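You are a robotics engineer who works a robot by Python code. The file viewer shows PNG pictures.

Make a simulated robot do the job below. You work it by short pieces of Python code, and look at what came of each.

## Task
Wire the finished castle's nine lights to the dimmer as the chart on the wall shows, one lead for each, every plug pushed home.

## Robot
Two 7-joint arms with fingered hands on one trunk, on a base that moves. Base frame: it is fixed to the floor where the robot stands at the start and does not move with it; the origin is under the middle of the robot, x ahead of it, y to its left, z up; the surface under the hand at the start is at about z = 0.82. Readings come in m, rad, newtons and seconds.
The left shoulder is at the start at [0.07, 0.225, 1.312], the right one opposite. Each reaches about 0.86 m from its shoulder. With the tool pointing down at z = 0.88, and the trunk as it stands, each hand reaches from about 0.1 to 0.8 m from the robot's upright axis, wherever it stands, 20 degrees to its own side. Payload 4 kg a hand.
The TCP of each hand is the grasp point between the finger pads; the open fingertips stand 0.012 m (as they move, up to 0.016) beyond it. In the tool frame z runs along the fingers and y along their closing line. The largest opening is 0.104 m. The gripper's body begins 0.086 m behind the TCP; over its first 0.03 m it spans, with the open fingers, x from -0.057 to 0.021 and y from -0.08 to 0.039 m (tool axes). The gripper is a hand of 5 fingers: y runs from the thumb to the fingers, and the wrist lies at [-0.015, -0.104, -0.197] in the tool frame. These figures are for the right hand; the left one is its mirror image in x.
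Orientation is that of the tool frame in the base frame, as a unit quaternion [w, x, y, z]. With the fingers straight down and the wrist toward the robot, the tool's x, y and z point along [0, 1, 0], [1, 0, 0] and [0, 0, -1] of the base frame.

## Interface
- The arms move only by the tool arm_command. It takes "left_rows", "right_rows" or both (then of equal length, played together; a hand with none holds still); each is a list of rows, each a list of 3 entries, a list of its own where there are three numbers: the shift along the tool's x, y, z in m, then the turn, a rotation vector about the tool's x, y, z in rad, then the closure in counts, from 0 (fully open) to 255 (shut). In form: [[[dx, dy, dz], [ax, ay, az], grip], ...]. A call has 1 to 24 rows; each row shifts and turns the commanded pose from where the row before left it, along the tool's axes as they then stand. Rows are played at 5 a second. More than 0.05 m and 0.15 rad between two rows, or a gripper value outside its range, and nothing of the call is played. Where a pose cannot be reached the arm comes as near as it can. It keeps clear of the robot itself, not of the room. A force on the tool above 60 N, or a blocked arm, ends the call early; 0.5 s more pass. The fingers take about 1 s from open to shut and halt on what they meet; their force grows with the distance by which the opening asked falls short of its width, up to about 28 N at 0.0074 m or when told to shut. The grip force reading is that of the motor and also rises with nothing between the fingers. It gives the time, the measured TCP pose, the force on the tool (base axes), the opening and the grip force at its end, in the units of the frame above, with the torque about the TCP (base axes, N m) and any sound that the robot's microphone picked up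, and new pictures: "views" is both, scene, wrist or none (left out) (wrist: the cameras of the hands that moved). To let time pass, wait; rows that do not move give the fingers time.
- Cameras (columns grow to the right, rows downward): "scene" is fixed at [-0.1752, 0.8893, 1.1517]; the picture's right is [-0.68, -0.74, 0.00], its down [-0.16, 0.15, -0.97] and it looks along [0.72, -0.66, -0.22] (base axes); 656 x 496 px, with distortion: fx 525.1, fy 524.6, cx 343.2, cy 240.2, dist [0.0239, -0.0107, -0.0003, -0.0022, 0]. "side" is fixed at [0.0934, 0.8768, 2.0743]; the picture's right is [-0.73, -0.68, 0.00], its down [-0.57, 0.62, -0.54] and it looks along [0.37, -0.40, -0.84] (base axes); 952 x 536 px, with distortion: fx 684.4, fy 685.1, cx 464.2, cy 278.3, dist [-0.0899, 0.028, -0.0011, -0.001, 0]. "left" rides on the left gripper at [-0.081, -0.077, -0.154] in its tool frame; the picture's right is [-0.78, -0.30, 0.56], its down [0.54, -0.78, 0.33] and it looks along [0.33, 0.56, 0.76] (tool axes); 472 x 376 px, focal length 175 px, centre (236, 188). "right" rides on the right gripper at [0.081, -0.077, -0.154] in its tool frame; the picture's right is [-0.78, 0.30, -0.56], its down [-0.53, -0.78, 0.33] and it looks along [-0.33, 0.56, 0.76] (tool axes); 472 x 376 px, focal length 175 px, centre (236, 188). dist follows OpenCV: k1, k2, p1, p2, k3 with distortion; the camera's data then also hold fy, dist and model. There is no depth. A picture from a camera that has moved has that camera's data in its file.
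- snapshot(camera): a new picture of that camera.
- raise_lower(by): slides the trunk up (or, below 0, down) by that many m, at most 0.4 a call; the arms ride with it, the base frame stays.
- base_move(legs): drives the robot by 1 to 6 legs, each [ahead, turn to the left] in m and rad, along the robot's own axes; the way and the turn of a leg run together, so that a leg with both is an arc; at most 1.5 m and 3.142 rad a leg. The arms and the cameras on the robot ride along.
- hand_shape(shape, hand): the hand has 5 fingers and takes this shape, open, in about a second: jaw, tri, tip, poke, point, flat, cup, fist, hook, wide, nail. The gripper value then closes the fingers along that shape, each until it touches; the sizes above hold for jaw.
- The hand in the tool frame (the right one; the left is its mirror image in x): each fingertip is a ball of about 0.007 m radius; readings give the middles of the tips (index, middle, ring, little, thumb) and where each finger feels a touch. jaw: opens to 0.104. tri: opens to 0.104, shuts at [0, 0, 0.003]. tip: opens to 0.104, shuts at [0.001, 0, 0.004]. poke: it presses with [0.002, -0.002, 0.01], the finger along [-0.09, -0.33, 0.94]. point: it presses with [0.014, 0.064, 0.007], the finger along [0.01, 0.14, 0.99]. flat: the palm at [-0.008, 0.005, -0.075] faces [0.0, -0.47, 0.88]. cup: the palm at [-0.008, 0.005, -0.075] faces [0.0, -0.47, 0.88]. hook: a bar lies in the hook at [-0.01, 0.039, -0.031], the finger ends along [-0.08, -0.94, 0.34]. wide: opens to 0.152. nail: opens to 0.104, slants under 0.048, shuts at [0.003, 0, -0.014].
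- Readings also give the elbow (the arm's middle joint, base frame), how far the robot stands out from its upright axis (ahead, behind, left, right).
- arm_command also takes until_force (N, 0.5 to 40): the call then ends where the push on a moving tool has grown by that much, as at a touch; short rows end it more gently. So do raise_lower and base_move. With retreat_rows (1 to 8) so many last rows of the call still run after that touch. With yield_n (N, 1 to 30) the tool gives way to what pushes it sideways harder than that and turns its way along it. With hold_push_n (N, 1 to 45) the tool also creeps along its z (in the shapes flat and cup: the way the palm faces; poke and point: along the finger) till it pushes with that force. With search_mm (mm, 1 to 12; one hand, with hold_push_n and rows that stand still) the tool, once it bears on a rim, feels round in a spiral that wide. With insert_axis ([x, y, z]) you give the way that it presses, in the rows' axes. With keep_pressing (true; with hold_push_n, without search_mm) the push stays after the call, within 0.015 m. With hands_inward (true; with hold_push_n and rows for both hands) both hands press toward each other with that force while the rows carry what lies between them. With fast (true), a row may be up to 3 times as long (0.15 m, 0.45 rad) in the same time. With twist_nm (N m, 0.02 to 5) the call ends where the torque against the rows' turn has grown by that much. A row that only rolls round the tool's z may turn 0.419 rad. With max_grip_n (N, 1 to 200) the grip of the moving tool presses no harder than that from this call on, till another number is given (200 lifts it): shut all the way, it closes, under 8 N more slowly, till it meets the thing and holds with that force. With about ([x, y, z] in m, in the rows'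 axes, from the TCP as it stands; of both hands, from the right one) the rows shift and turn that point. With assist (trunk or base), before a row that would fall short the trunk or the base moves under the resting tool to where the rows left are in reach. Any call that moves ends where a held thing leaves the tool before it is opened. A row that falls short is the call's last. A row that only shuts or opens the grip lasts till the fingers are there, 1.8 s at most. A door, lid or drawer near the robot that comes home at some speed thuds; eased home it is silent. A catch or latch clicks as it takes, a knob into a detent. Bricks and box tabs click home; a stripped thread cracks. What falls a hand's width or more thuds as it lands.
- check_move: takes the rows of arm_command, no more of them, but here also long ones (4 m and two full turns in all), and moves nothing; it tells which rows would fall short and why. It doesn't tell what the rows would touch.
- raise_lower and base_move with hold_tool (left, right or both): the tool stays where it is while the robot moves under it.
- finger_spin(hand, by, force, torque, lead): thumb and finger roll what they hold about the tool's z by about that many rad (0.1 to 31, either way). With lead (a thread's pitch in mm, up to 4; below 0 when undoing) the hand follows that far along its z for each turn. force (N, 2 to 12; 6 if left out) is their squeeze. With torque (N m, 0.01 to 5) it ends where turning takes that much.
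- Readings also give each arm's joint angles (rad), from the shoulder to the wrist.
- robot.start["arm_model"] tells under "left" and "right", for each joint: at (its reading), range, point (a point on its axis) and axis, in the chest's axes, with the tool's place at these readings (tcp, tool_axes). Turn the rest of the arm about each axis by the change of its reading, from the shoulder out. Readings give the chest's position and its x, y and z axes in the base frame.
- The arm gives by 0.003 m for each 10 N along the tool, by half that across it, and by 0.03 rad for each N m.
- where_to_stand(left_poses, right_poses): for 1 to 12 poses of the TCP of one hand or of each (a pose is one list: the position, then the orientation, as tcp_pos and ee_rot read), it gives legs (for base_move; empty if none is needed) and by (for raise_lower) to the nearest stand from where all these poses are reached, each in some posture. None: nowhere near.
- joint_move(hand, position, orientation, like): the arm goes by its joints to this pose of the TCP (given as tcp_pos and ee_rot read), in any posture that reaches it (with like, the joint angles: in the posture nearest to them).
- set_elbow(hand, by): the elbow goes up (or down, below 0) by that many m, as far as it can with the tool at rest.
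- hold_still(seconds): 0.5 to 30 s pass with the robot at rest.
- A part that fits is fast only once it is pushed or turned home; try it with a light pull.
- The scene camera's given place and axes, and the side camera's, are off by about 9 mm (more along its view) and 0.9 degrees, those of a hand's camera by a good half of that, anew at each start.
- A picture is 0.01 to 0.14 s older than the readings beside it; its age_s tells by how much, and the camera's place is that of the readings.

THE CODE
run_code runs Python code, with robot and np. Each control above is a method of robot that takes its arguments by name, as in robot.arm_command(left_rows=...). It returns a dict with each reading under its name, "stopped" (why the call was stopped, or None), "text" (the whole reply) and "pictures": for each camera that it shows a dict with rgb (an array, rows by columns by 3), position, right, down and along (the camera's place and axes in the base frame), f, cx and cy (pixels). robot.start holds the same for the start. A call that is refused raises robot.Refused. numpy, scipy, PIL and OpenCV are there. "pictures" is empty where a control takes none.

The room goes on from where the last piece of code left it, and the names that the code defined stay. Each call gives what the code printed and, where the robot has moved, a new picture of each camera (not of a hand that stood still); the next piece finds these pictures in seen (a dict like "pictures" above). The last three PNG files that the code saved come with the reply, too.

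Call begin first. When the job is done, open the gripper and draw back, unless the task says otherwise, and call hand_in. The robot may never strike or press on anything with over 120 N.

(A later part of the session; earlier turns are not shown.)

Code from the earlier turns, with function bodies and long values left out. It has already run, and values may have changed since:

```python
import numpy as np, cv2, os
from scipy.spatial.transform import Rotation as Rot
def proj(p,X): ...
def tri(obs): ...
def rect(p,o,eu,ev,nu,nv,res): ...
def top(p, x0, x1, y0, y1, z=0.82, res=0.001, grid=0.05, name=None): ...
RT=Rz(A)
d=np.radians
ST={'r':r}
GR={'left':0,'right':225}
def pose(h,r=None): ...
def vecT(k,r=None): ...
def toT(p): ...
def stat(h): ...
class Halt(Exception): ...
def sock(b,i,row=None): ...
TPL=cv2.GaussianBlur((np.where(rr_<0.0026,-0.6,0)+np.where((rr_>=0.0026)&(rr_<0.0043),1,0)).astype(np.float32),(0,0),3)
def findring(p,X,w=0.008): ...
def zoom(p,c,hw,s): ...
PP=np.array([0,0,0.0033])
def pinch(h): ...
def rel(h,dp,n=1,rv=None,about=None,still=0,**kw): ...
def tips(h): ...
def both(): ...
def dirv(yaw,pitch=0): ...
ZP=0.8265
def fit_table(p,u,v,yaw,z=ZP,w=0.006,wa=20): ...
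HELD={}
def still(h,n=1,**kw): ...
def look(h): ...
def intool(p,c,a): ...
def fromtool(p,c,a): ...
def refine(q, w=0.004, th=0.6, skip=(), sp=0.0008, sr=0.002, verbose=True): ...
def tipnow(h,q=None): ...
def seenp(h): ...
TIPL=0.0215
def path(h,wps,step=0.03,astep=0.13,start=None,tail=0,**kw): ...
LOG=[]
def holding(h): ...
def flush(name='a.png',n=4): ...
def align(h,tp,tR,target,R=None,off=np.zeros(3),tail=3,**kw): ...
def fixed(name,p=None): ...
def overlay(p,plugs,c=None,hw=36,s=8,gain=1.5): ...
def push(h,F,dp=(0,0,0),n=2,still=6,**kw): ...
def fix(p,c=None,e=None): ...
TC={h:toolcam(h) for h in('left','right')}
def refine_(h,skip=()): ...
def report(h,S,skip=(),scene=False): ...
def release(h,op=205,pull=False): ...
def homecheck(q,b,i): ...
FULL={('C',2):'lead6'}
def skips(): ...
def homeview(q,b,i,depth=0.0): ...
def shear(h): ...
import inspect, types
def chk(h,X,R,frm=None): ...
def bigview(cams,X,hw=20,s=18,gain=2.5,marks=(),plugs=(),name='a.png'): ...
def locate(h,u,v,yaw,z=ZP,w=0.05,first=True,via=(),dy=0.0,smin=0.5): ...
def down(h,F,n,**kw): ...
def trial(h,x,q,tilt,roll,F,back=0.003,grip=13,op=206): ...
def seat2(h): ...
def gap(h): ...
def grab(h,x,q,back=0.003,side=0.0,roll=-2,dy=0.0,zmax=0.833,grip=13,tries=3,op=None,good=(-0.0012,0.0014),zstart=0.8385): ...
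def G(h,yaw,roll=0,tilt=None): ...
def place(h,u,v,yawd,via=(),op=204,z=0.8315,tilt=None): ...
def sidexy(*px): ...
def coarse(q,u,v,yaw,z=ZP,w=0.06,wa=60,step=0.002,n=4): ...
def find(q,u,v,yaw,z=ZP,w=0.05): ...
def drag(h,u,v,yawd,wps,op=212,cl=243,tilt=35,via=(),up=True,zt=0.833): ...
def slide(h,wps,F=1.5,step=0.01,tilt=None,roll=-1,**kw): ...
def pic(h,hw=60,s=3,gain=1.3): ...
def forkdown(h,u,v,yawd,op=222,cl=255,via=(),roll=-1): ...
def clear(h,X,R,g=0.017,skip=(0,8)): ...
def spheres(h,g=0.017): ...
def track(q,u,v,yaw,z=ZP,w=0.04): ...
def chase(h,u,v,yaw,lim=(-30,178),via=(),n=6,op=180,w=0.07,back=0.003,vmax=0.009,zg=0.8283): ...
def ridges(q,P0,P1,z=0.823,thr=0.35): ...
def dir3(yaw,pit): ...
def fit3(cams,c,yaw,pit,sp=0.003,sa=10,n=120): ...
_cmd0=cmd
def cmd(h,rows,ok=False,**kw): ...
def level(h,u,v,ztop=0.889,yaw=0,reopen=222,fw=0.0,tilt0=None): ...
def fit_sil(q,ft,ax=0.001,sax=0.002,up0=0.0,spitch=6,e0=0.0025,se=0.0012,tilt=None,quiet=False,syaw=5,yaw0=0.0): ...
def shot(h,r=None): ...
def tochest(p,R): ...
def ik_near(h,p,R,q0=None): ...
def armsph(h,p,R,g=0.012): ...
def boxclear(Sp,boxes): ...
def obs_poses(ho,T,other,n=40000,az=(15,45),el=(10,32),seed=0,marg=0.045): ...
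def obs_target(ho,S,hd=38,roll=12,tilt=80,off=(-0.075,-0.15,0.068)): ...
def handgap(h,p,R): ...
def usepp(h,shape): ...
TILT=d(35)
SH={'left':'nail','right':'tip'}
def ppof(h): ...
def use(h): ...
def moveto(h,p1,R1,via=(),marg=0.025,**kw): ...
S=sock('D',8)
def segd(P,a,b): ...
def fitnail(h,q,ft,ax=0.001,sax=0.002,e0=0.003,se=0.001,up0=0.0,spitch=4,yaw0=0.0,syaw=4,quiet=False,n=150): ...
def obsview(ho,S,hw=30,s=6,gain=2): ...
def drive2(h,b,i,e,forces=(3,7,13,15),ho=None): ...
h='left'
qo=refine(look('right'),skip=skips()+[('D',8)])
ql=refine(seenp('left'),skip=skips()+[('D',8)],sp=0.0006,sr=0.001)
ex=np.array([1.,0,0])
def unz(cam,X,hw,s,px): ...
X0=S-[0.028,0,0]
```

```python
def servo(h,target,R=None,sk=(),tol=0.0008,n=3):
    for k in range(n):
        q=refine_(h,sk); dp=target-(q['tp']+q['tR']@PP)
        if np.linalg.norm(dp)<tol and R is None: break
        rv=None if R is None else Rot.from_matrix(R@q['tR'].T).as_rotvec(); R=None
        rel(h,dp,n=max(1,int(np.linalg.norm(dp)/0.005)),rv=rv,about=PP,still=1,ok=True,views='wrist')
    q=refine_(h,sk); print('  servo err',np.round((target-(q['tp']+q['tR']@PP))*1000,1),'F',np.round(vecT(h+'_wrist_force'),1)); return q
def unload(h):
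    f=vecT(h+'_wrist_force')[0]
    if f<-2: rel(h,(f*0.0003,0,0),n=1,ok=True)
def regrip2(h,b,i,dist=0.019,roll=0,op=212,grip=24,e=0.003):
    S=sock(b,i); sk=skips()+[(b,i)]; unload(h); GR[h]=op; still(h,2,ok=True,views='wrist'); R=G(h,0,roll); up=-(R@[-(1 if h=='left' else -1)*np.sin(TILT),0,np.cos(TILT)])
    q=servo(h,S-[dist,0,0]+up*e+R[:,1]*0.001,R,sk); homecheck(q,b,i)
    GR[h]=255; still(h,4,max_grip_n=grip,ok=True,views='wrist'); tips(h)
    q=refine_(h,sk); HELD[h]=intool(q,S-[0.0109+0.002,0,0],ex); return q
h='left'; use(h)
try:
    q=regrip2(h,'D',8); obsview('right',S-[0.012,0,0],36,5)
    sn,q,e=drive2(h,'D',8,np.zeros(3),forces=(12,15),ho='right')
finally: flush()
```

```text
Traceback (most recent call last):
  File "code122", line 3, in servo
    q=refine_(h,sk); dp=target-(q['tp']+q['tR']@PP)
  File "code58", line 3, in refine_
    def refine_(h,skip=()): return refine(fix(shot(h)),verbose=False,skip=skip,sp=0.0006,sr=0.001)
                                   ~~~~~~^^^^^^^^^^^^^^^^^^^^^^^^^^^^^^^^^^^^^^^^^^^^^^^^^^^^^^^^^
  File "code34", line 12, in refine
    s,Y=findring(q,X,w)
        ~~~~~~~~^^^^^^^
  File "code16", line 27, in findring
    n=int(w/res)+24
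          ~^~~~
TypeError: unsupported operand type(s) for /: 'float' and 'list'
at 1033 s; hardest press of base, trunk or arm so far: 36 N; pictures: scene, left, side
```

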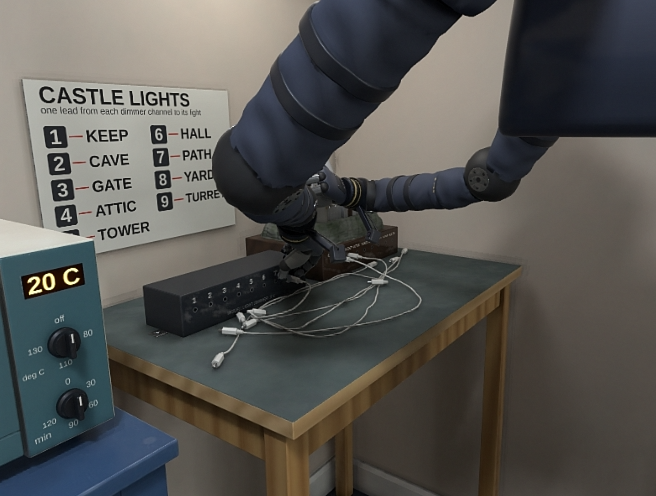

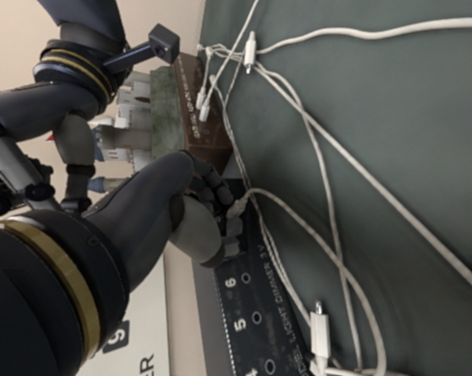

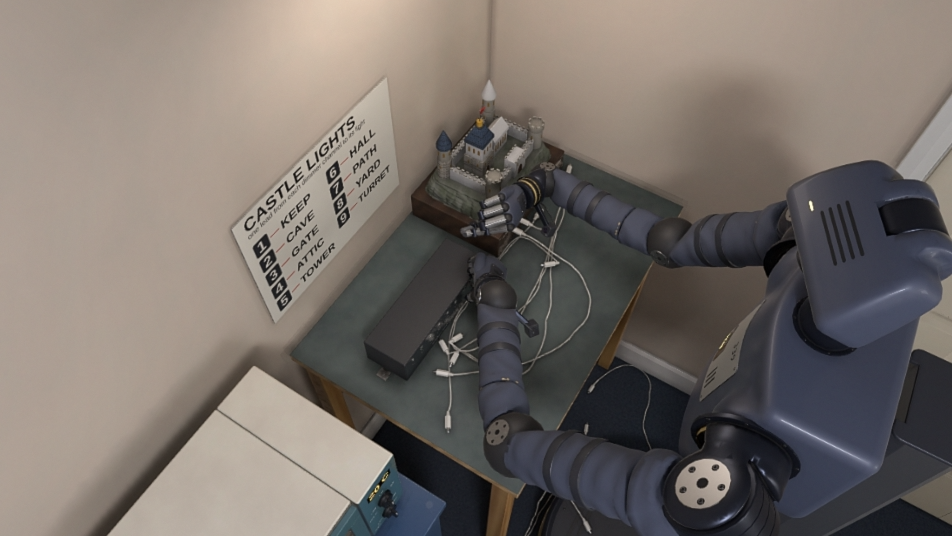

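```python
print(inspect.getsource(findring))
import dis, builtins
gl=set()
def walk(co):
    for ins in dis.get_instructions(co):
        if ins.opname=='LOAD_GLOBAL': gl.add(ins.argval)
    for k in co.co_consts:
        if isinstance(k,types.CodeType): walk(k)
for k_,f_ in list(globals().items()):
    if isinstance(f_,types.FunctionType) and f_.__globals__ is globals(): walk(f_.__code__)
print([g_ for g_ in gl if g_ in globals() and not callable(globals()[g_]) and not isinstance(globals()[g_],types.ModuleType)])
import linecache
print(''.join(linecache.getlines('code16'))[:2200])
```

```text
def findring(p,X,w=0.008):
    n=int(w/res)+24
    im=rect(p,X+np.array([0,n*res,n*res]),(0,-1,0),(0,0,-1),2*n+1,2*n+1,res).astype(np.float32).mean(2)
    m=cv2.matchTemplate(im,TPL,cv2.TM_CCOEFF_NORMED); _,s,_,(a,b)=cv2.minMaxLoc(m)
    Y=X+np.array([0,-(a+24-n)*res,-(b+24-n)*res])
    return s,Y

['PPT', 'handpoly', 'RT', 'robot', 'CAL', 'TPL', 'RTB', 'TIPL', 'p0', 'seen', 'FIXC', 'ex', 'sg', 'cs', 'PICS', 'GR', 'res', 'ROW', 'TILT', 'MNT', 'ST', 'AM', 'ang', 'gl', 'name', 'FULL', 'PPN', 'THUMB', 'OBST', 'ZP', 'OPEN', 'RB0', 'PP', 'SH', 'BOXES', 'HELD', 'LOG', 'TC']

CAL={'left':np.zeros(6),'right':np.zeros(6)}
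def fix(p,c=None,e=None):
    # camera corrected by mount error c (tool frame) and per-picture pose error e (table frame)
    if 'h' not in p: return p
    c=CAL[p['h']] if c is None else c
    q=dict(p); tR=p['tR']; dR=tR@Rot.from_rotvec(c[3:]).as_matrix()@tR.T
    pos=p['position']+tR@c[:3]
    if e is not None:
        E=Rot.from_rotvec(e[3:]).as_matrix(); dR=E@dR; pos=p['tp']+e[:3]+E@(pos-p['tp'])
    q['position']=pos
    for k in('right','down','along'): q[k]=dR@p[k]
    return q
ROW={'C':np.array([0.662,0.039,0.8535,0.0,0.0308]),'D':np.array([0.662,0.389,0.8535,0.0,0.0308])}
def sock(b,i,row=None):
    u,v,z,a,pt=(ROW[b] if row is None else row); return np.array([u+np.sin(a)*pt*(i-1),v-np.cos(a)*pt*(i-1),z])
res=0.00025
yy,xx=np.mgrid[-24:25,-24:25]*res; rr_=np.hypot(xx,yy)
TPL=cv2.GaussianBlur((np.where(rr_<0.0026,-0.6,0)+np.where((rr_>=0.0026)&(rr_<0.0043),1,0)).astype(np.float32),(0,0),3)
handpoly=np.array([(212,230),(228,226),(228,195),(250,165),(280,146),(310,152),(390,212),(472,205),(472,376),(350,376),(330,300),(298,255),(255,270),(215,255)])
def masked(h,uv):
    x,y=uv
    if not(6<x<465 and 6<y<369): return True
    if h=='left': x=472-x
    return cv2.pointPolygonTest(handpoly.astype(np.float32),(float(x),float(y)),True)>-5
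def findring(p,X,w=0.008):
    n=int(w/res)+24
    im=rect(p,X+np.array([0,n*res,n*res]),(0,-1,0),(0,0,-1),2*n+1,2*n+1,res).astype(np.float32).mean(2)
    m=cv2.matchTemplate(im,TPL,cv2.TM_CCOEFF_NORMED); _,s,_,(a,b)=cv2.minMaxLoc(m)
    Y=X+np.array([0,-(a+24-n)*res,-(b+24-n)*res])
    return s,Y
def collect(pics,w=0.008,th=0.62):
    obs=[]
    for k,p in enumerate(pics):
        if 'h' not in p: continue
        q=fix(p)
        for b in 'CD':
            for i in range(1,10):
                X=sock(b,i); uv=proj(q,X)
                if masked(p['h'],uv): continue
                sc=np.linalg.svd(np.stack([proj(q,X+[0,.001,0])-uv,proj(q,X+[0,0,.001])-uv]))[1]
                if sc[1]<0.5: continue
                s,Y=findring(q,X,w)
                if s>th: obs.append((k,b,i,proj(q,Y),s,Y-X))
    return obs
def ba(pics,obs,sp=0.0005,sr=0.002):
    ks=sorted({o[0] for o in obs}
at 1033 s; hardest press of base, trunk or arm so far: 36 N; pictures: none, as the robot has not moved
```

```python
RES=0.00025
def findring(p,X,w=0.008):
    n=int(w/RES)+24
    im=rect(p,X+np.array([0,n*RES,n*RES]),(0,-1,0),(0,0,-1),2*n+1,2*n+1,RES).astype(np.float32).mean(2)
    m=cv2.matchTemplate(im,TPL,cv2.TM_CCOEFF_NORMED); _,s,_,(a,b)=cv2.minMaxLoc(m)
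    return s,X+np.array([0,-(a+24-n)*RES,-(b+24-n)*RES])
res=RES
h='left'; use(h)
try:
    q=regrip2(h,'D',8); obsview('right',S-[0.012,0,0],36,5)
    sn,q,e=drive2(h,'D',8,np.zeros(3),forces=(12,15),ho='right')
finally: flush()
```

```text
servo err [ 0.2  0.3 -0.1] F [0.5 0.2 0. ]
D 8 front face to socket mm [-6.4  0.4 -0.4] 0.67
  tips [-0.0042  0.008  -0.0139 -0.0025 -0.0126 -0.0143] w 0.0051 gf 23.7 touch [[-0.001, 0.0036, -0.0082], None, None, None, [-0.0006, -0.0079, -0.0078]] F [ 0.1 -0.8  1.7]
  tips [-0.0055  0.008  -0.0144 -0.0037 -0.0129 -0.0151] w 0.0048 gf 24.1 touch [[-0.0037, 0.003, -0.0087], None, None, None, [-0.0018, -0.0083, -0.0085]] F [-11.1   1.9   3.2]
  mean F [-10.4303   0.6236   1.9   ]
t 1047.8 tip-sock [11.1 -0.2  0.7] pinch-sock [-17.2  -1.8   4. ]
  tips [-0.0055  0.008  -0.0144 -0.0036 -0.013  -0.0156] w 0.0047 gf 24.6 touch [[-0.0047, 0.0034, -0.0072], None, None, None, [-0.0032, -0.0076, -0.0071]] F [-14.6   2.4   6.1]
  mean F [-13.9405   2.2263   4.57  ]
t 1051.4 tip-sock [13.5 -0.2  0.9] pinch-sock [-14.8  -1.8   4.1]
at 1053 s; hardest press of base, trunk or arm so far: 36 N; pictures: scene, left, side, a.png
```

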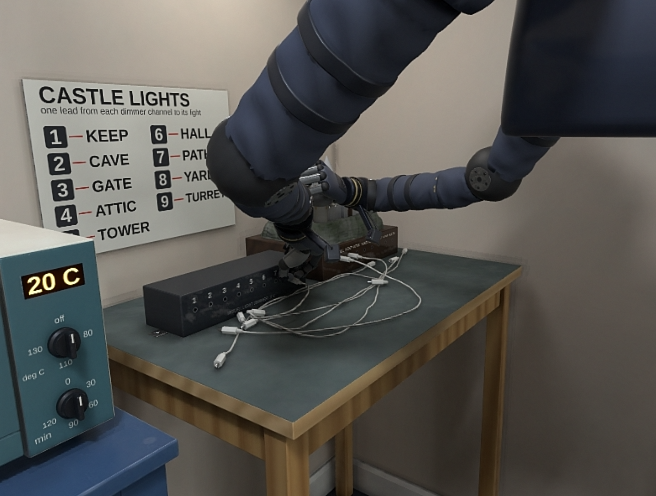

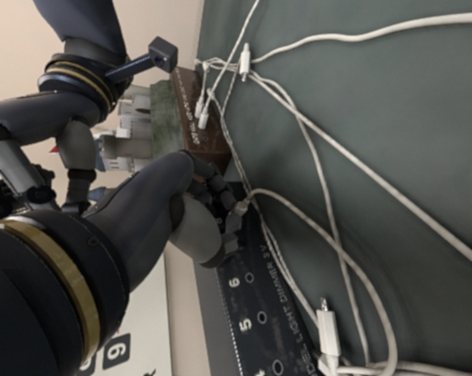

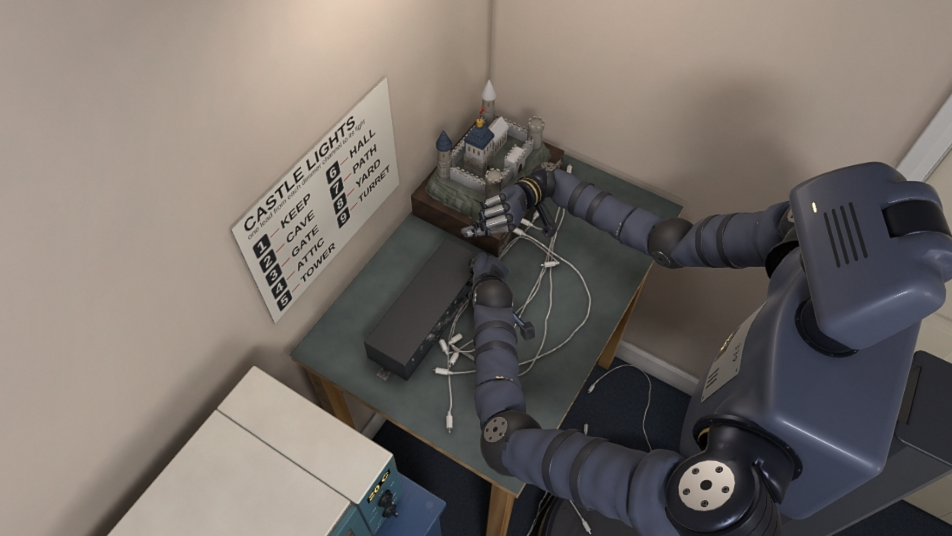

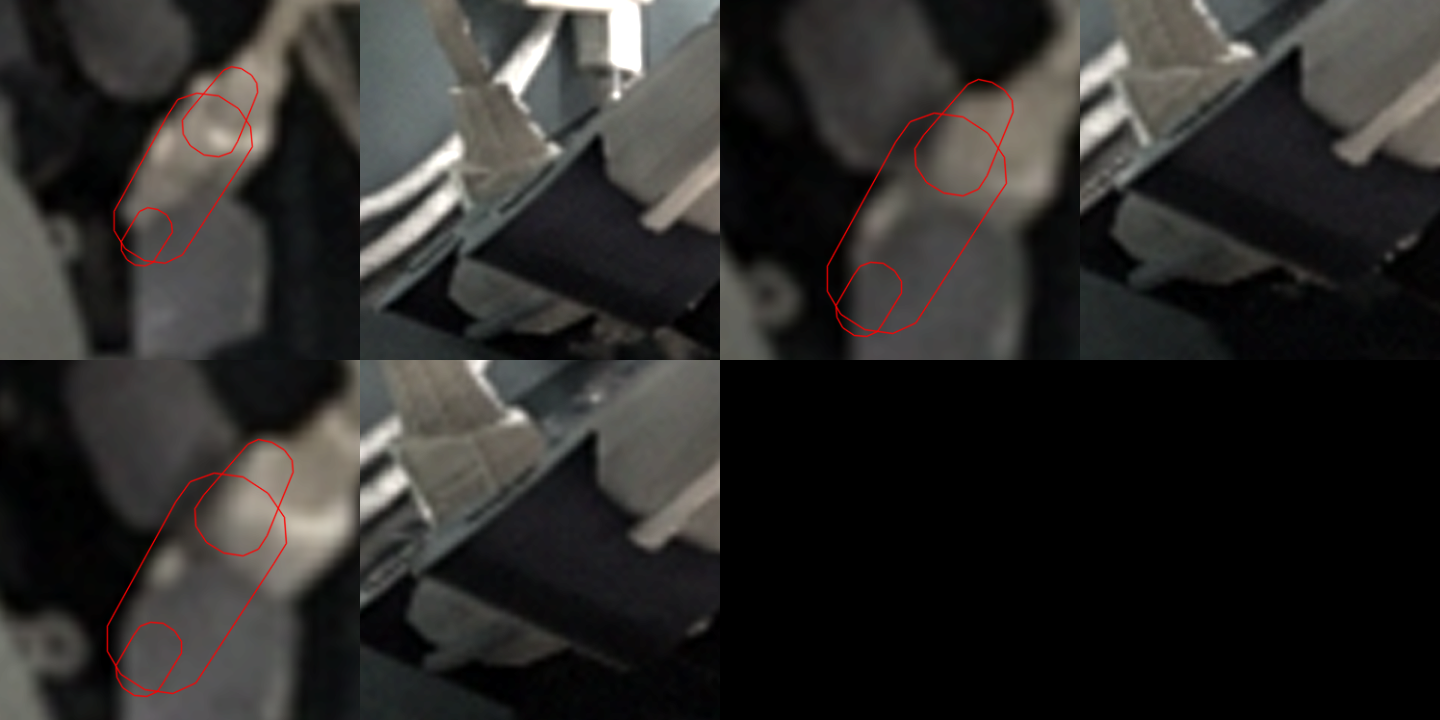

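```python
h='left'; use(h)
unload(h); GR[h]=200; still(h,2,ok=True); X=pinch(h)
path(h,[(X+[-0.008,0,0.012],None,0.006),(X+[-0.04,0.005,0.022],None,0.015)],tail=1,views='wrist'); ql=refine_(h,skips()+[('D',8)]); qo=refine(look('right'),skip=skips()+[('D',8)])
x,s=fit3([ql,qo],S-[0.014,0.002,0.001],d(5),d(5),sp=0.003,sa=8,n=200); print(np.round((x[:3]-S)*1000,1),np.degrees(x[3:]),s)
for cam in (qo,ql):
    LOG.append(overlay(cam,[(x[:3],dir3(*x[3:]))],c=proj(cam,S-[0.016,0,0]),hw=40 if cam is qo else 18,s=4.5 if cam is qo else 10,gain=2))
    LOG.append(overlay(cam,[(S-[0.0109,0,0],ex)],c=proj(cam,S-[0.016,0,0]),hw=40 if cam is qo else 18,s=4.5 if cam is qo else 10,gain=2))
flush(); bigview([qo],S-[0.014,0,0],hw=45,s=9,gain=2,marks=[sock('D',i) for i in (7,8,9)],name='b.png')
```

```text
rings [('D', 9)] shift mm [-0.2  0.1 -0.1] res 0.01
[-15.2  -0.3  -1.3] [3.2206 2.0015] 0.5203791413747116
at 1065 s; hardest press of base, trunk or arm so far: 36 N; pictures: scene, left, side, a.png, b.png
```

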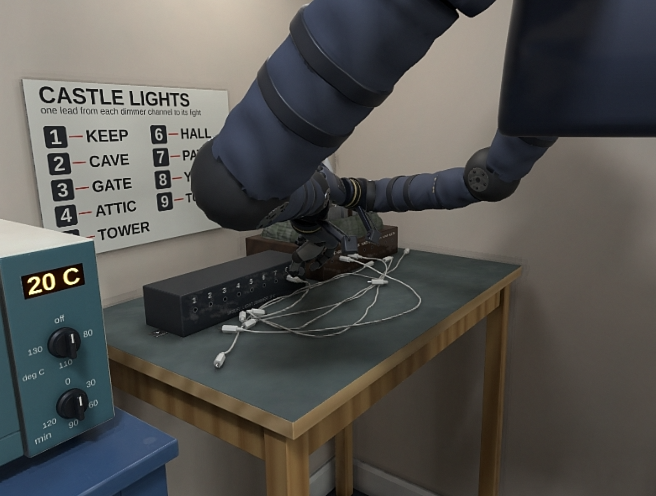

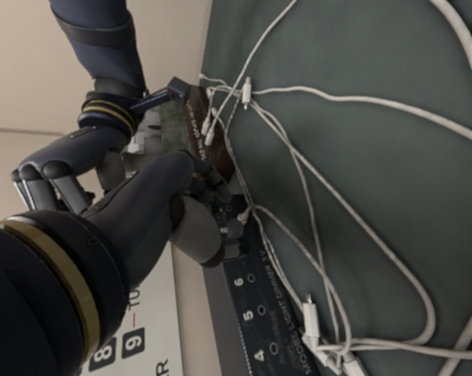

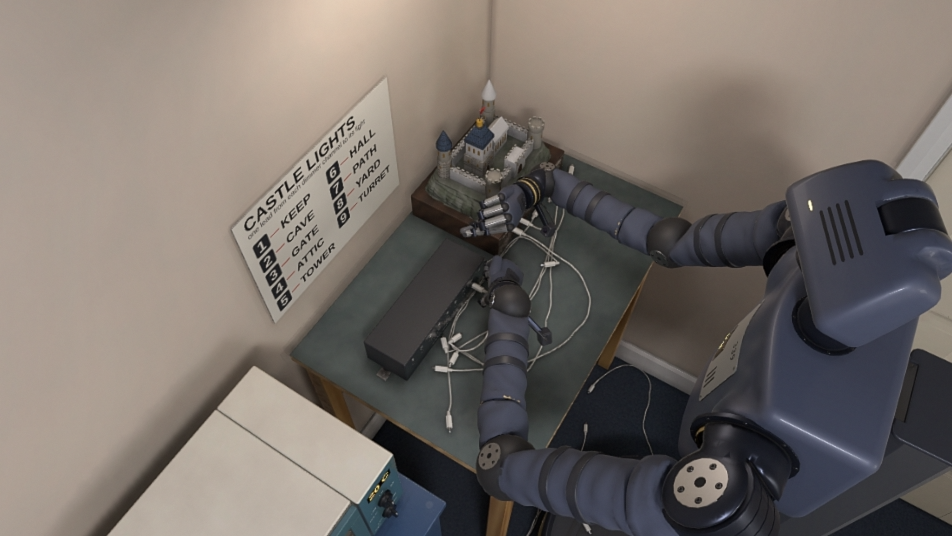

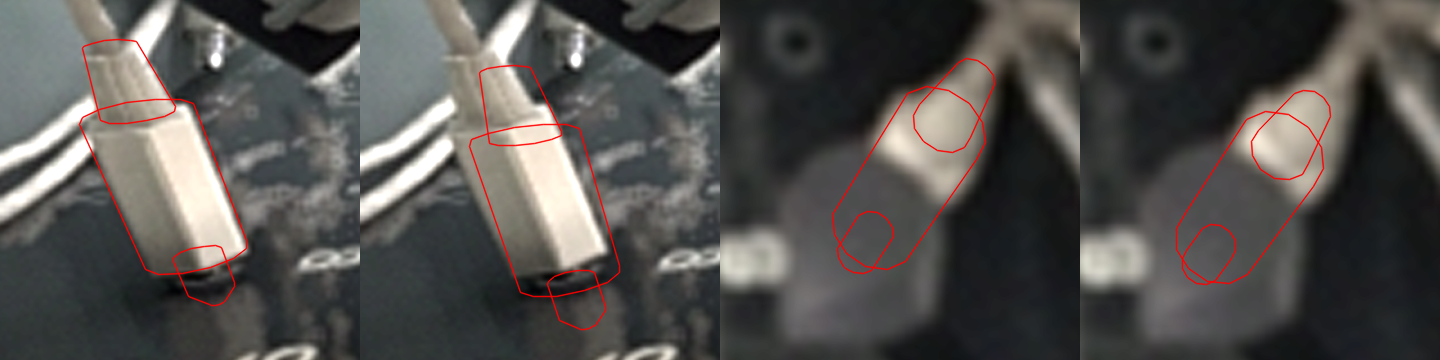

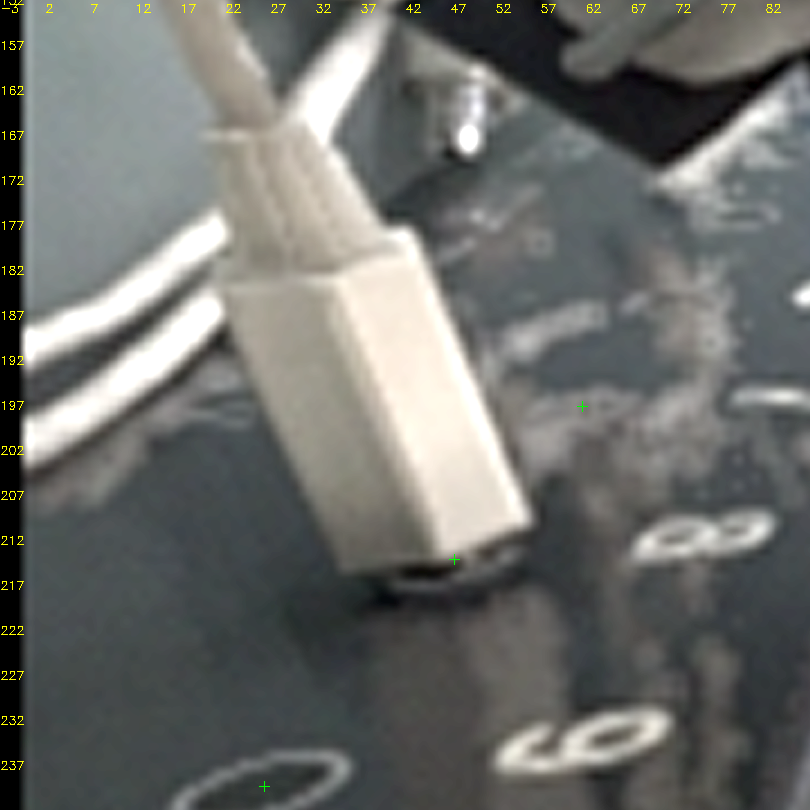

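```python
def setshape(h,shape):
    ST['r']=robot.hand_shape(shape=shape,hand=h); SH[h]=shape; GR[h]=0; use(h)
def approach(h,b,i,dist=0.019,roll=0,op=208,grip=20,e=0.0,yaw=0):
    S=sock(b,i); sk=skips()+[(b,i)]; use(h); GR[h]=op; R=G(h,yaw,roll); up=-(R@[-(1 if h=='left' else -1)*np.sin(TILT),0,np.cos(TILT)]); T=S-[dist,0,0]+up*e
    still(h,3,ok=True); path(h,[(T+[-0.008,0,0.018],R,0.015),(T+[-0.001,0,0.002],R,0.006)],tail=1,views='wrist')
    q=servo(h,T,None,sk); tips(h)
    GR[h]=255; still(h,4,max_grip_n=grip,ok=True,views='wrist'); tips(h)
    q=refine_(h,sk); HELD[h]=intool(q,S-[0.0109+0.003,0,0],ex); return q
h='left'
try:
    setshape(h,'tip'); q=approach(h,'D',8,dist=0.020,e=-0.0005)
    sn,q,e=drive2(h,'D',8,np.zeros(3),forces=(13,16,19),ho='right')
finally: flush()
```

```text
servo err [-0.3 -0.5  0. ] F [-0.2  0.4 -1.2]
  tips [-0.0006  0.0152  0.0036  0.0001 -0.0177  0.0028] w 0.0196 gf 0.1 touch None F [-0.2  0.4 -1.2]
  tips [-0.001   0.0112  0.0039 -0.0003 -0.0105  0.002 ] w 0.0078 gf 20.5 touch [[-0.0013, 0.0071, 0.004], None, None, None, [-0.0014, -0.0048, 0.0034]] F [ 0.6  0.6 -0.7]
  tips [-0.0008  0.0097  0.0029 -0.0034 -0.011   0.0031] w 0.0077 gf 20.4 touch [[-0.002, 0.0056, 0.0032], None, None, None, [-0.0026, -0.0062, 0.0042]] F [-13.2   2.2   2.4]
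  mean F [-10.4898   1.0017   0.89  ]
t 1081.1 tip-sock [11.2 -2.4  1.2] pinch-sock [-15.9  -1.7   0.6]
  >> heard snap
  tips [-0.0016  0.01    0.0029 -0.0025 -0.011   0.0034] w 0.0085 gf 19.8 touch [[-0.0021, 0.0058, 0.0036], None, None, None, [-0.0017, -0.0055, 0.0031]] F [-16.6   1.    2.8]
  mean F [-15.1782   0.8759   2.47  ]
t 1084.8 tip-sock [14.  -1.6  0.7] pinch-sock [-13.   -0.9   0.1]
at 1086 s; hardest press of base, trunk or arm so far: 36 N; pictures: scene, left, side, a.png
```

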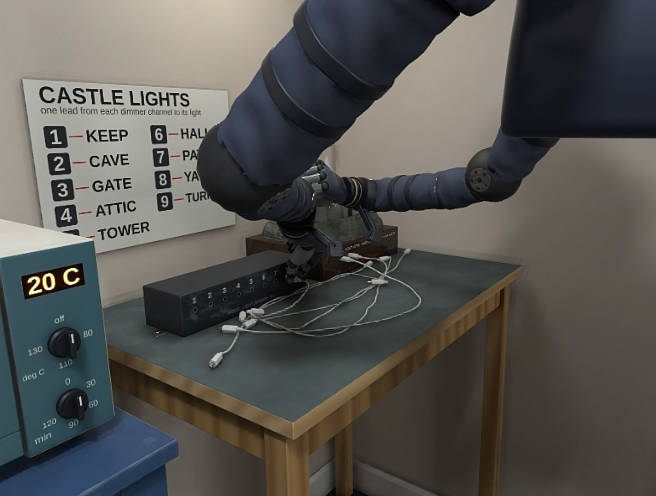

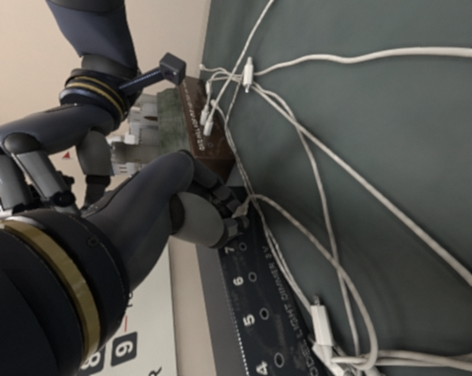

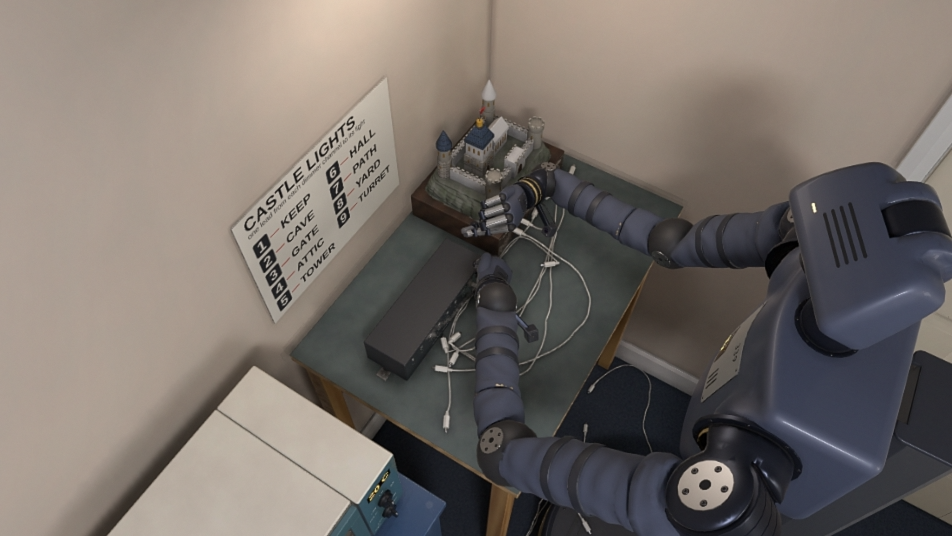

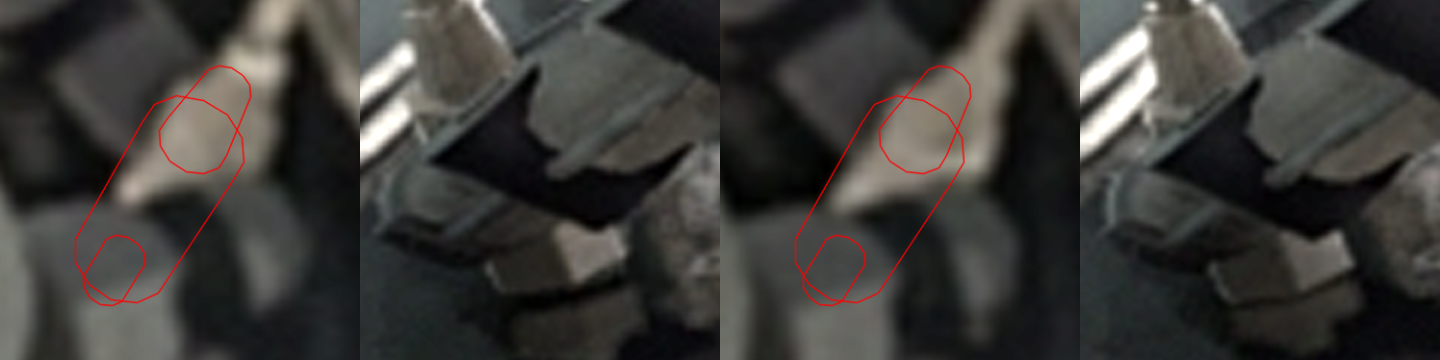

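```python
FULL[('D',8)]='lead1'
h='left'; use(h); release(h); qo=refine(look('right'),skip=skips()); LOG.append(overlay(qo,[(S-[0.0115,0,0],ex)],c=proj(qo,S-[0.016,0,0]),hw=40,s=4.5,gain=2)); flush()
use('right'); X=pinch('right'); path('right',[(X+[-0.08,-0.08,0.02],None),((0.48,-0.04,0.99),G('right',0,0,45))])
use(h); path(h,[((0.56,0.33,0.95),G(h,20,0,25))],tail=1,views='wrist'); setshape(h,'nail'); GR[h]=195; still(h,2,views='wrist')
def tmap(u0=0.38,u1=0.69,v0=-0.29,v1=0.52,cam=None,name='top.png',r=0.0005):
    cam=fixed('side',toT(robot.snapshot(camera='side')['pictures']['side'])) if cam is None else cam
    return top(cam,u0,u1,v0,v1,z=0.825,res=r,grid=0.02 if r<0.00045 else 0.05,name=name)
tmap(); q=fix(shot(h)); tmap(0.48,0.68,0.2,0.52,q,'b.png',0.0003);
```

```text
tips [ 0.0005  0.0163  0.004  -0.0001 -0.0176  0.0029] w 0.0207 gf 0.0 touch None F [0.9 0.2 1. ]
rings [('D', 9)] shift mm [-1.1  0.8  0.5] res 0.03
at 1108 s; hardest press of base, trunk or arm so far: 36 N; pictures: scene, right, left, side, a.png, top.png, b.png
```

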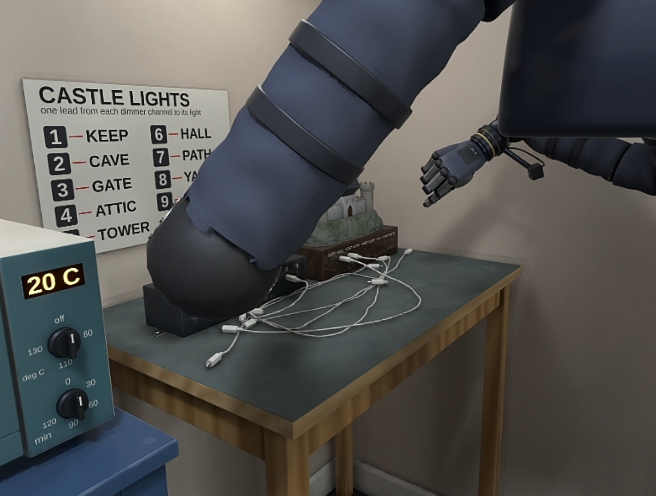

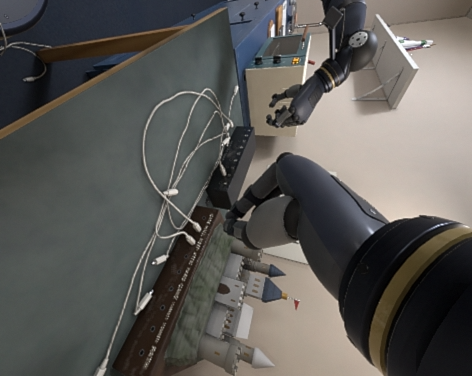

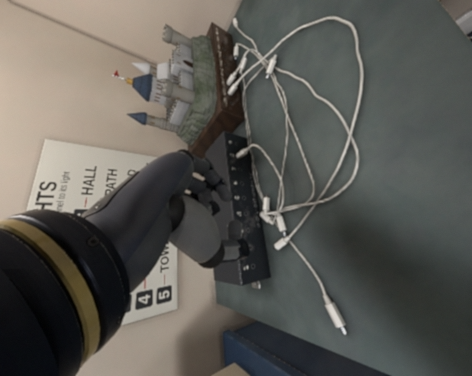

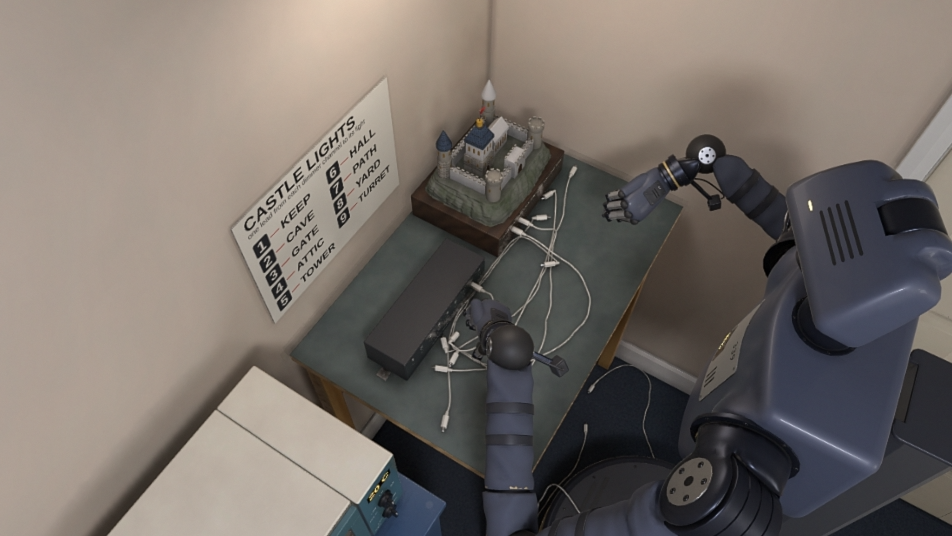

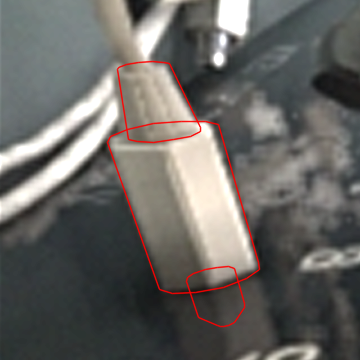

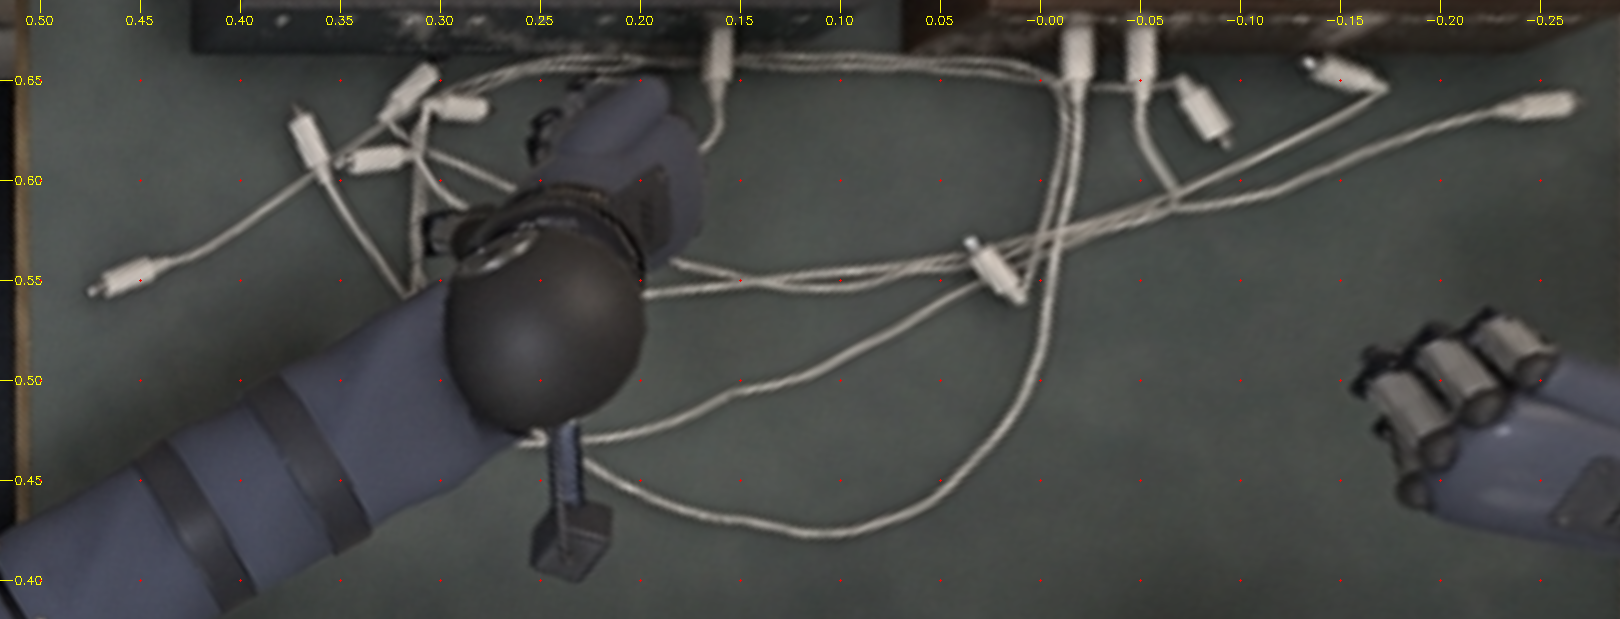

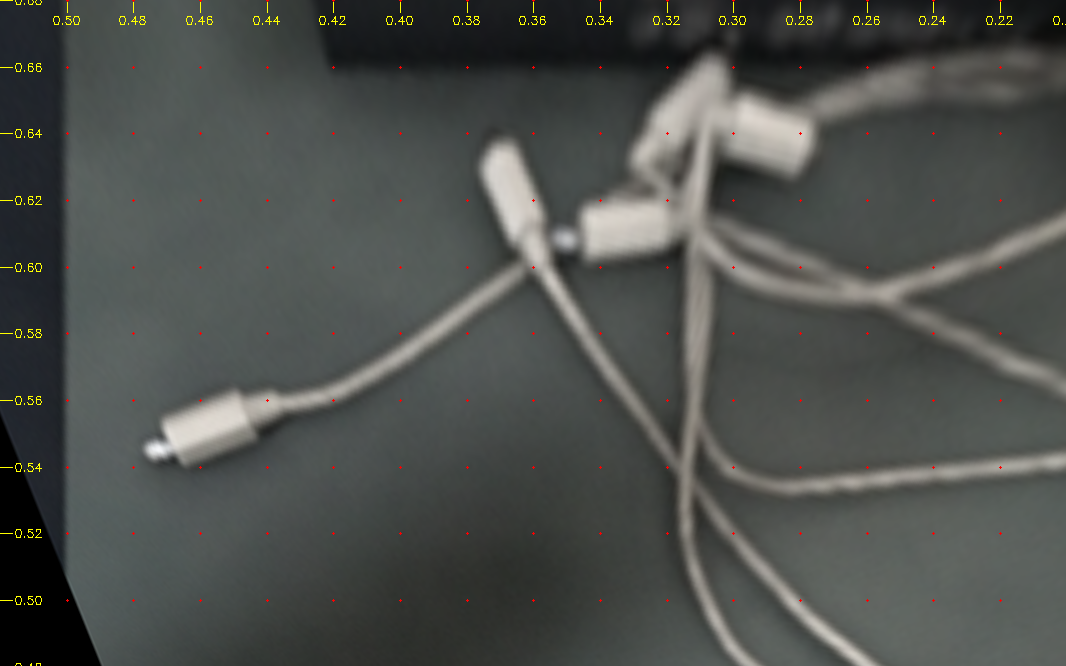

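```python
_sph_tip=spheres
def spheres(h,g=0.017):
    S_=_sph_tip(h,g)
    if SH[h]=='nail':
        s=1 if h=='left' else -1
        S_[0,:3]=[-.003*s,g,-.014]; S_[1]=[-.003*s,g+.02,-.021,.0095]; S_[2,:3]=[-.005*s,.042,-.04]; S_[8,:3]=[-.002*s,-g,-.0148]; S_[9]=[-.002*s,-g-.02,-.019,.0105]; S_[10,1]=-.046
    return S_
def axes_t(h):
    s=1 if h=='left' else -1; return np.array([s*np.cos(TILT),0,np.sin(TILT)]),np.array([-s*np.sin(TILT),0,np.cos(TILT)])
def npick(h,u,v,yawd,via=(),back=0.004,op=200,z=ZP,w=0.03,dy=0.0,zmax=0.8335,side=0.0,smin=0.5,roll=0.0,zh=0.862,force=False):
    use(h); GR[h]=op; x=np.array([u,v,d(yawd)])
    for k,zz in enumerate((zh,0.848,0.848,0.848)):
        path(h,list(via)+[(np.r_[x[:2],zz]-dirv(x[2])*0.006,G(h,np.degrees(x[2])+dy,0,32))],tail=1,views='wrist'); via=()
        q=fix(shot(h)); x2,s=track(q,*x,z=z,w=w) if k==0 else fit_table(q,*x,z=z,w=0.005,wa=12)
        print('t',ST['r']['clock'],'at',x2[:2],round(np.degrees(x2[2]),1),round(s,2))
        if s<smin or abs(x2[2]-d(yawd))>d(45):
            LOG.append(overlay(q,[(np.r_[x2[:2],z],dirv(x2[2]))],hw=45,s=4)); print('NOT FOUND'); return False
        mv=np.linalg.norm(x2[:2]-x[:2]); x=x2
        if k>0 and mv<0.004: break
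    LOG.append(overlay(q,[(np.r_[x[:2],z],dirv(x[2]))],hw=45,s=4))
    R=G(h,np.degrees(x[2])+dy,roll); X=np.r_[x[:2],0]-dirv(x[2])*back+R[:,1]*side*np.array([1,1,0])
    c=clear(h,X+[0,0,0.8284],R,0.019)
    if c[0]<-0.001 and not force: print('NO ROOM',c); return False
    path(h,[(X+[0,0,0.838],R,0.006)],start=(q['tp'],q['tR']))
    path(h,[(X+[0,0,0.822],R,0.003)],until_force=3,ok=True,views='wrist'); zz=pinch(h)[2]; print('  touch',pinch(h)); tips(h); pic(h,30,6,1.5)
    if zz>zmax: print('TOO HIGH'); return False
    GR[h]=255; down(h,2,5,max_grip_n=6); tips(h)
    rel(h,(0,0,0.012),n=2,still=2,ok=True,max_grip_n=16,views='wrist'); tips(h); pic(h,30,6,1.5)
    a0,dn=axes_t(h); HELD[h]=(PP+a0*back+dn*0.003,a0); ST['ax']=back; ST['yaw0']=dy*(1 if h=='left' else -1)*0.5
    return holding(h)
def nfit(h,q,**kw):
    k=dict(ax=ST['ax']-0.001,sax=0.0015,e0=0.0028,se=0.001,spitch=3,syaw=3,yaw0=ST.get('yaw0',0)); k.update(kw)
    HELD[h]=fitnail(h,q,ST['r'][h+'_fingertips'],**k); LOG.append(overlay(q,[fromtool(q,*HELD[h])],c=proj(TC[h],PP),hw=20,s=9,gain=2))
def nstage(h,b,i,roll=0,via=(),yaw=0,**kw):
    use(h); S=sock(b,i); sk=skips()+[(b,i)]; R=G(h,yaw,roll); ct,at=HELD[h]; Xe=S-[0.009,0,0]-R@(ct+at*TIPL-PP)
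    path(h,list(via)+[(Xe+[-0.014,0,0.012],R),(Xe,R,0.008)],tail=1,views='wrist'); tips(h)
    if not holding(h): print('LOST'); return None
    q=refine(fix(shot(h)),skip=sk,sp=0.0006,sr=0.001); nfit(h,q,**kw); print('t',ST['r']['clock'],'tip-sock',np.round((tipnow(h,q)-S)*1000,1))
    align(h,q['tp'],q['tR'],S-[0.004,0,0],tail=1,views='wrist')
    q=refine(fix(shot(h)),skip=sk,sp=0.0006,sr=0.001); nfit(h,q,**kw); print('t',ST['r']['clock'],'tip-sock',np.round((tipnow(h,q)-S)*1000,1),'axis',np.round(q['tR']@HELD[h][1],3)); tips(h)
    return q
def nstart(h,b,i,q,forces=(3,7)):
    S=sock(b,i); sk=skips()+[(b,i)]; e=tipnow(h,q)-S
    for k in range(3):
        rel(h,(max(-0.002-e[0],0.0002),-e[1]*0.9,-e[2]*0.9),n=1,still=1,views='wrist'); q=refine_(h,sk); e=tipnow(h,q)-S; print('  pre',np.round(e*1000,1))
        if np.hypot(e[1],e[2])<0.001: break
    return drive2(h,b,i,e,forces)
h='left'; q=None
try:
    if npick(h,0.552,0.456,112,via=[((0.55,0.42,0.90),G(h,80,0,32))]):
        q=nstage(h,'D',7,roll=-20,via=[((0.555,0.44,0.88),G(h,100)),((0.57,0.36,0.91),G(h,55)),((0.58,0.27,0.91),G(h,15,-10))])
finally: flush()
```

```text
!! left hand out of reach, approached as far as the arm can: row 2 (row 2: joint 5, 7 at its end (1 is at the shoulder); short by 0.004 m and 0.035 rad)
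t 1113.9 at [0.5468 0.4532] 110.6 0.82
  !! left hand out of reach, approached as far as the arm can: row 1 (row 1: joint 5, 7 at its end (1 is at the shoulder); short by 0.012 m and 0.122 rad)
t 1115.3 at [0.5454 0.4519] 110.6 0.83
  !! left hand out of reach, approached as far as the arm can: row 1 (row 1: joint 5, 7 at its end (1 is at the shoulder); short by 0.005 m and 0.052 rad)
  !! left hand out of reach, approached as far as the arm can: row 1 (row 1: joint 5, 7 at its end (1 is at the shoulder); short by 0.004 m and 0.052 rad)
  !! left hand out of reach, approached as far as the arm can: row 2 (row 2: joint 5, 7 at its end (1 is at the shoulder); short by 0.003 m and 0.035 rad)
  !! left hand out of reach, approached as far as the arm can: row 6 (row 6: joint 5, 7 at its end (1 is at the shoulder); short by 0.004 m and 0.035 rad)
  !! left hand out of reach, approached as far as the arm can: row 2 (row 2: joint 5, 7 at its end (1 is at the shoulder); short by 0.003 m and 0.035 rad)
  touch [0.5627 0.3597 0.9427]
  tips [-0.0026  0.0183 -0.0141 -0.0024 -0.0192 -0.0151] w 0.0223 gf 0.1 touch None F [0.4 0.4 0.7]
TOO HIGH
at 1122 s; hardest press of base, trunk or arm so far: 36 N; pictures: scene, left, side, a.png
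```

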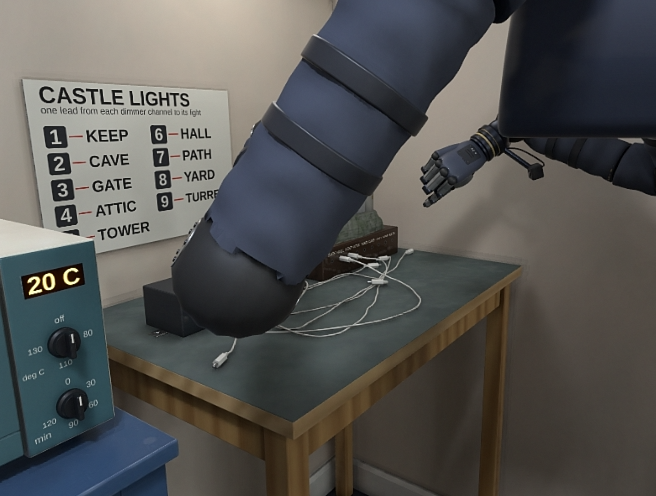

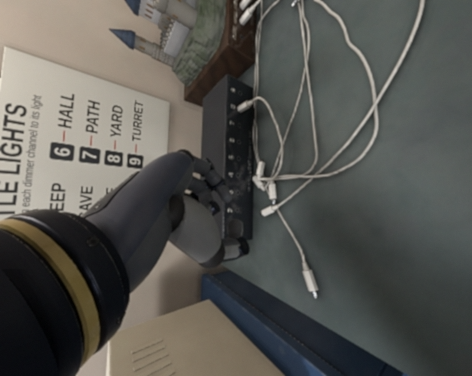

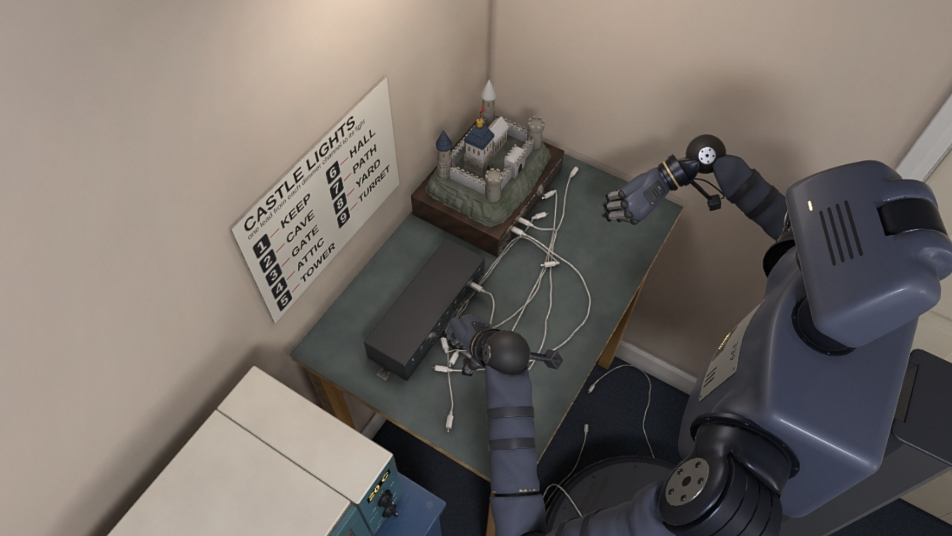

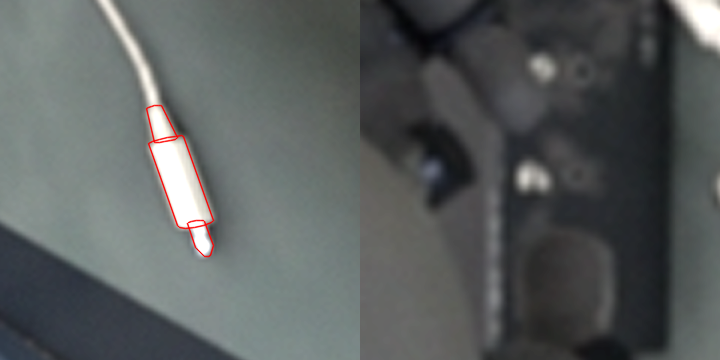

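```python
def cmd(h,rows,ok=False,short_ok=False,**kw):
    r=_cmd0(h,rows,ok=ok,**kw)
    for ln in r['text'].split('\n'):
        if 'short by' in ln:
            print('  !!',ln[:260])
            if not short_ok: stat(h); raise Halt('fell short')
    return r
def R2q(R):
    x,y,z,w=Rot.from_matrix(R).as_quat(); return [w,x,y,z]
def jmove(h,X,R,like):
    use(h); p=np.array(X)-R@PP; r=robot.joint_move(hand=h,position=(RT@p).tolist(),orientation=R2q(RT@R),like=list(like)); ST['r']=r; print(r['stopped']); stat(h); return r
h='left'; use(h); stat(h)
path(h,[((0.47,0.33,1.02),G(h,5,0,30))],short_ok=True); stat(h)
jmove(h,(0.47,0.36,1.02),G(h,50,0,30),[0.9,0.3,-1.5,1.8,0.2,-1.3,0.6])
```

```text
left p [0.5689 0.3645 0.9308] F [0.4 0.4 0.7] w 0.0223 gf 0.1 elb [0.279 0.645 1.043] q [ 0.49  0.37 -0.87  1.88 -2.85  1.26  3.01]
left p [0.4793 0.3296 1.008 ] F [0.8 0.5 0.1] w 0.0223 gf 0.0 elb [0.265 0.683 1.055] q [ 0.48  0.5  -0.88  2.26 -2.58  1.28  2.65]
None
left p [0.4764 0.3672 1.0086] F [-0.8 -0.6  0.6] w 0.0222 gf 0.0 elb [0.392 0.674 1.179] q [ 1.12  0.48 -1.64  2.28  0.27 -1.68  0.84]
at 1134 s; hardest press of base, trunk or arm so far: 36 N; pictures: scene, left, side
```

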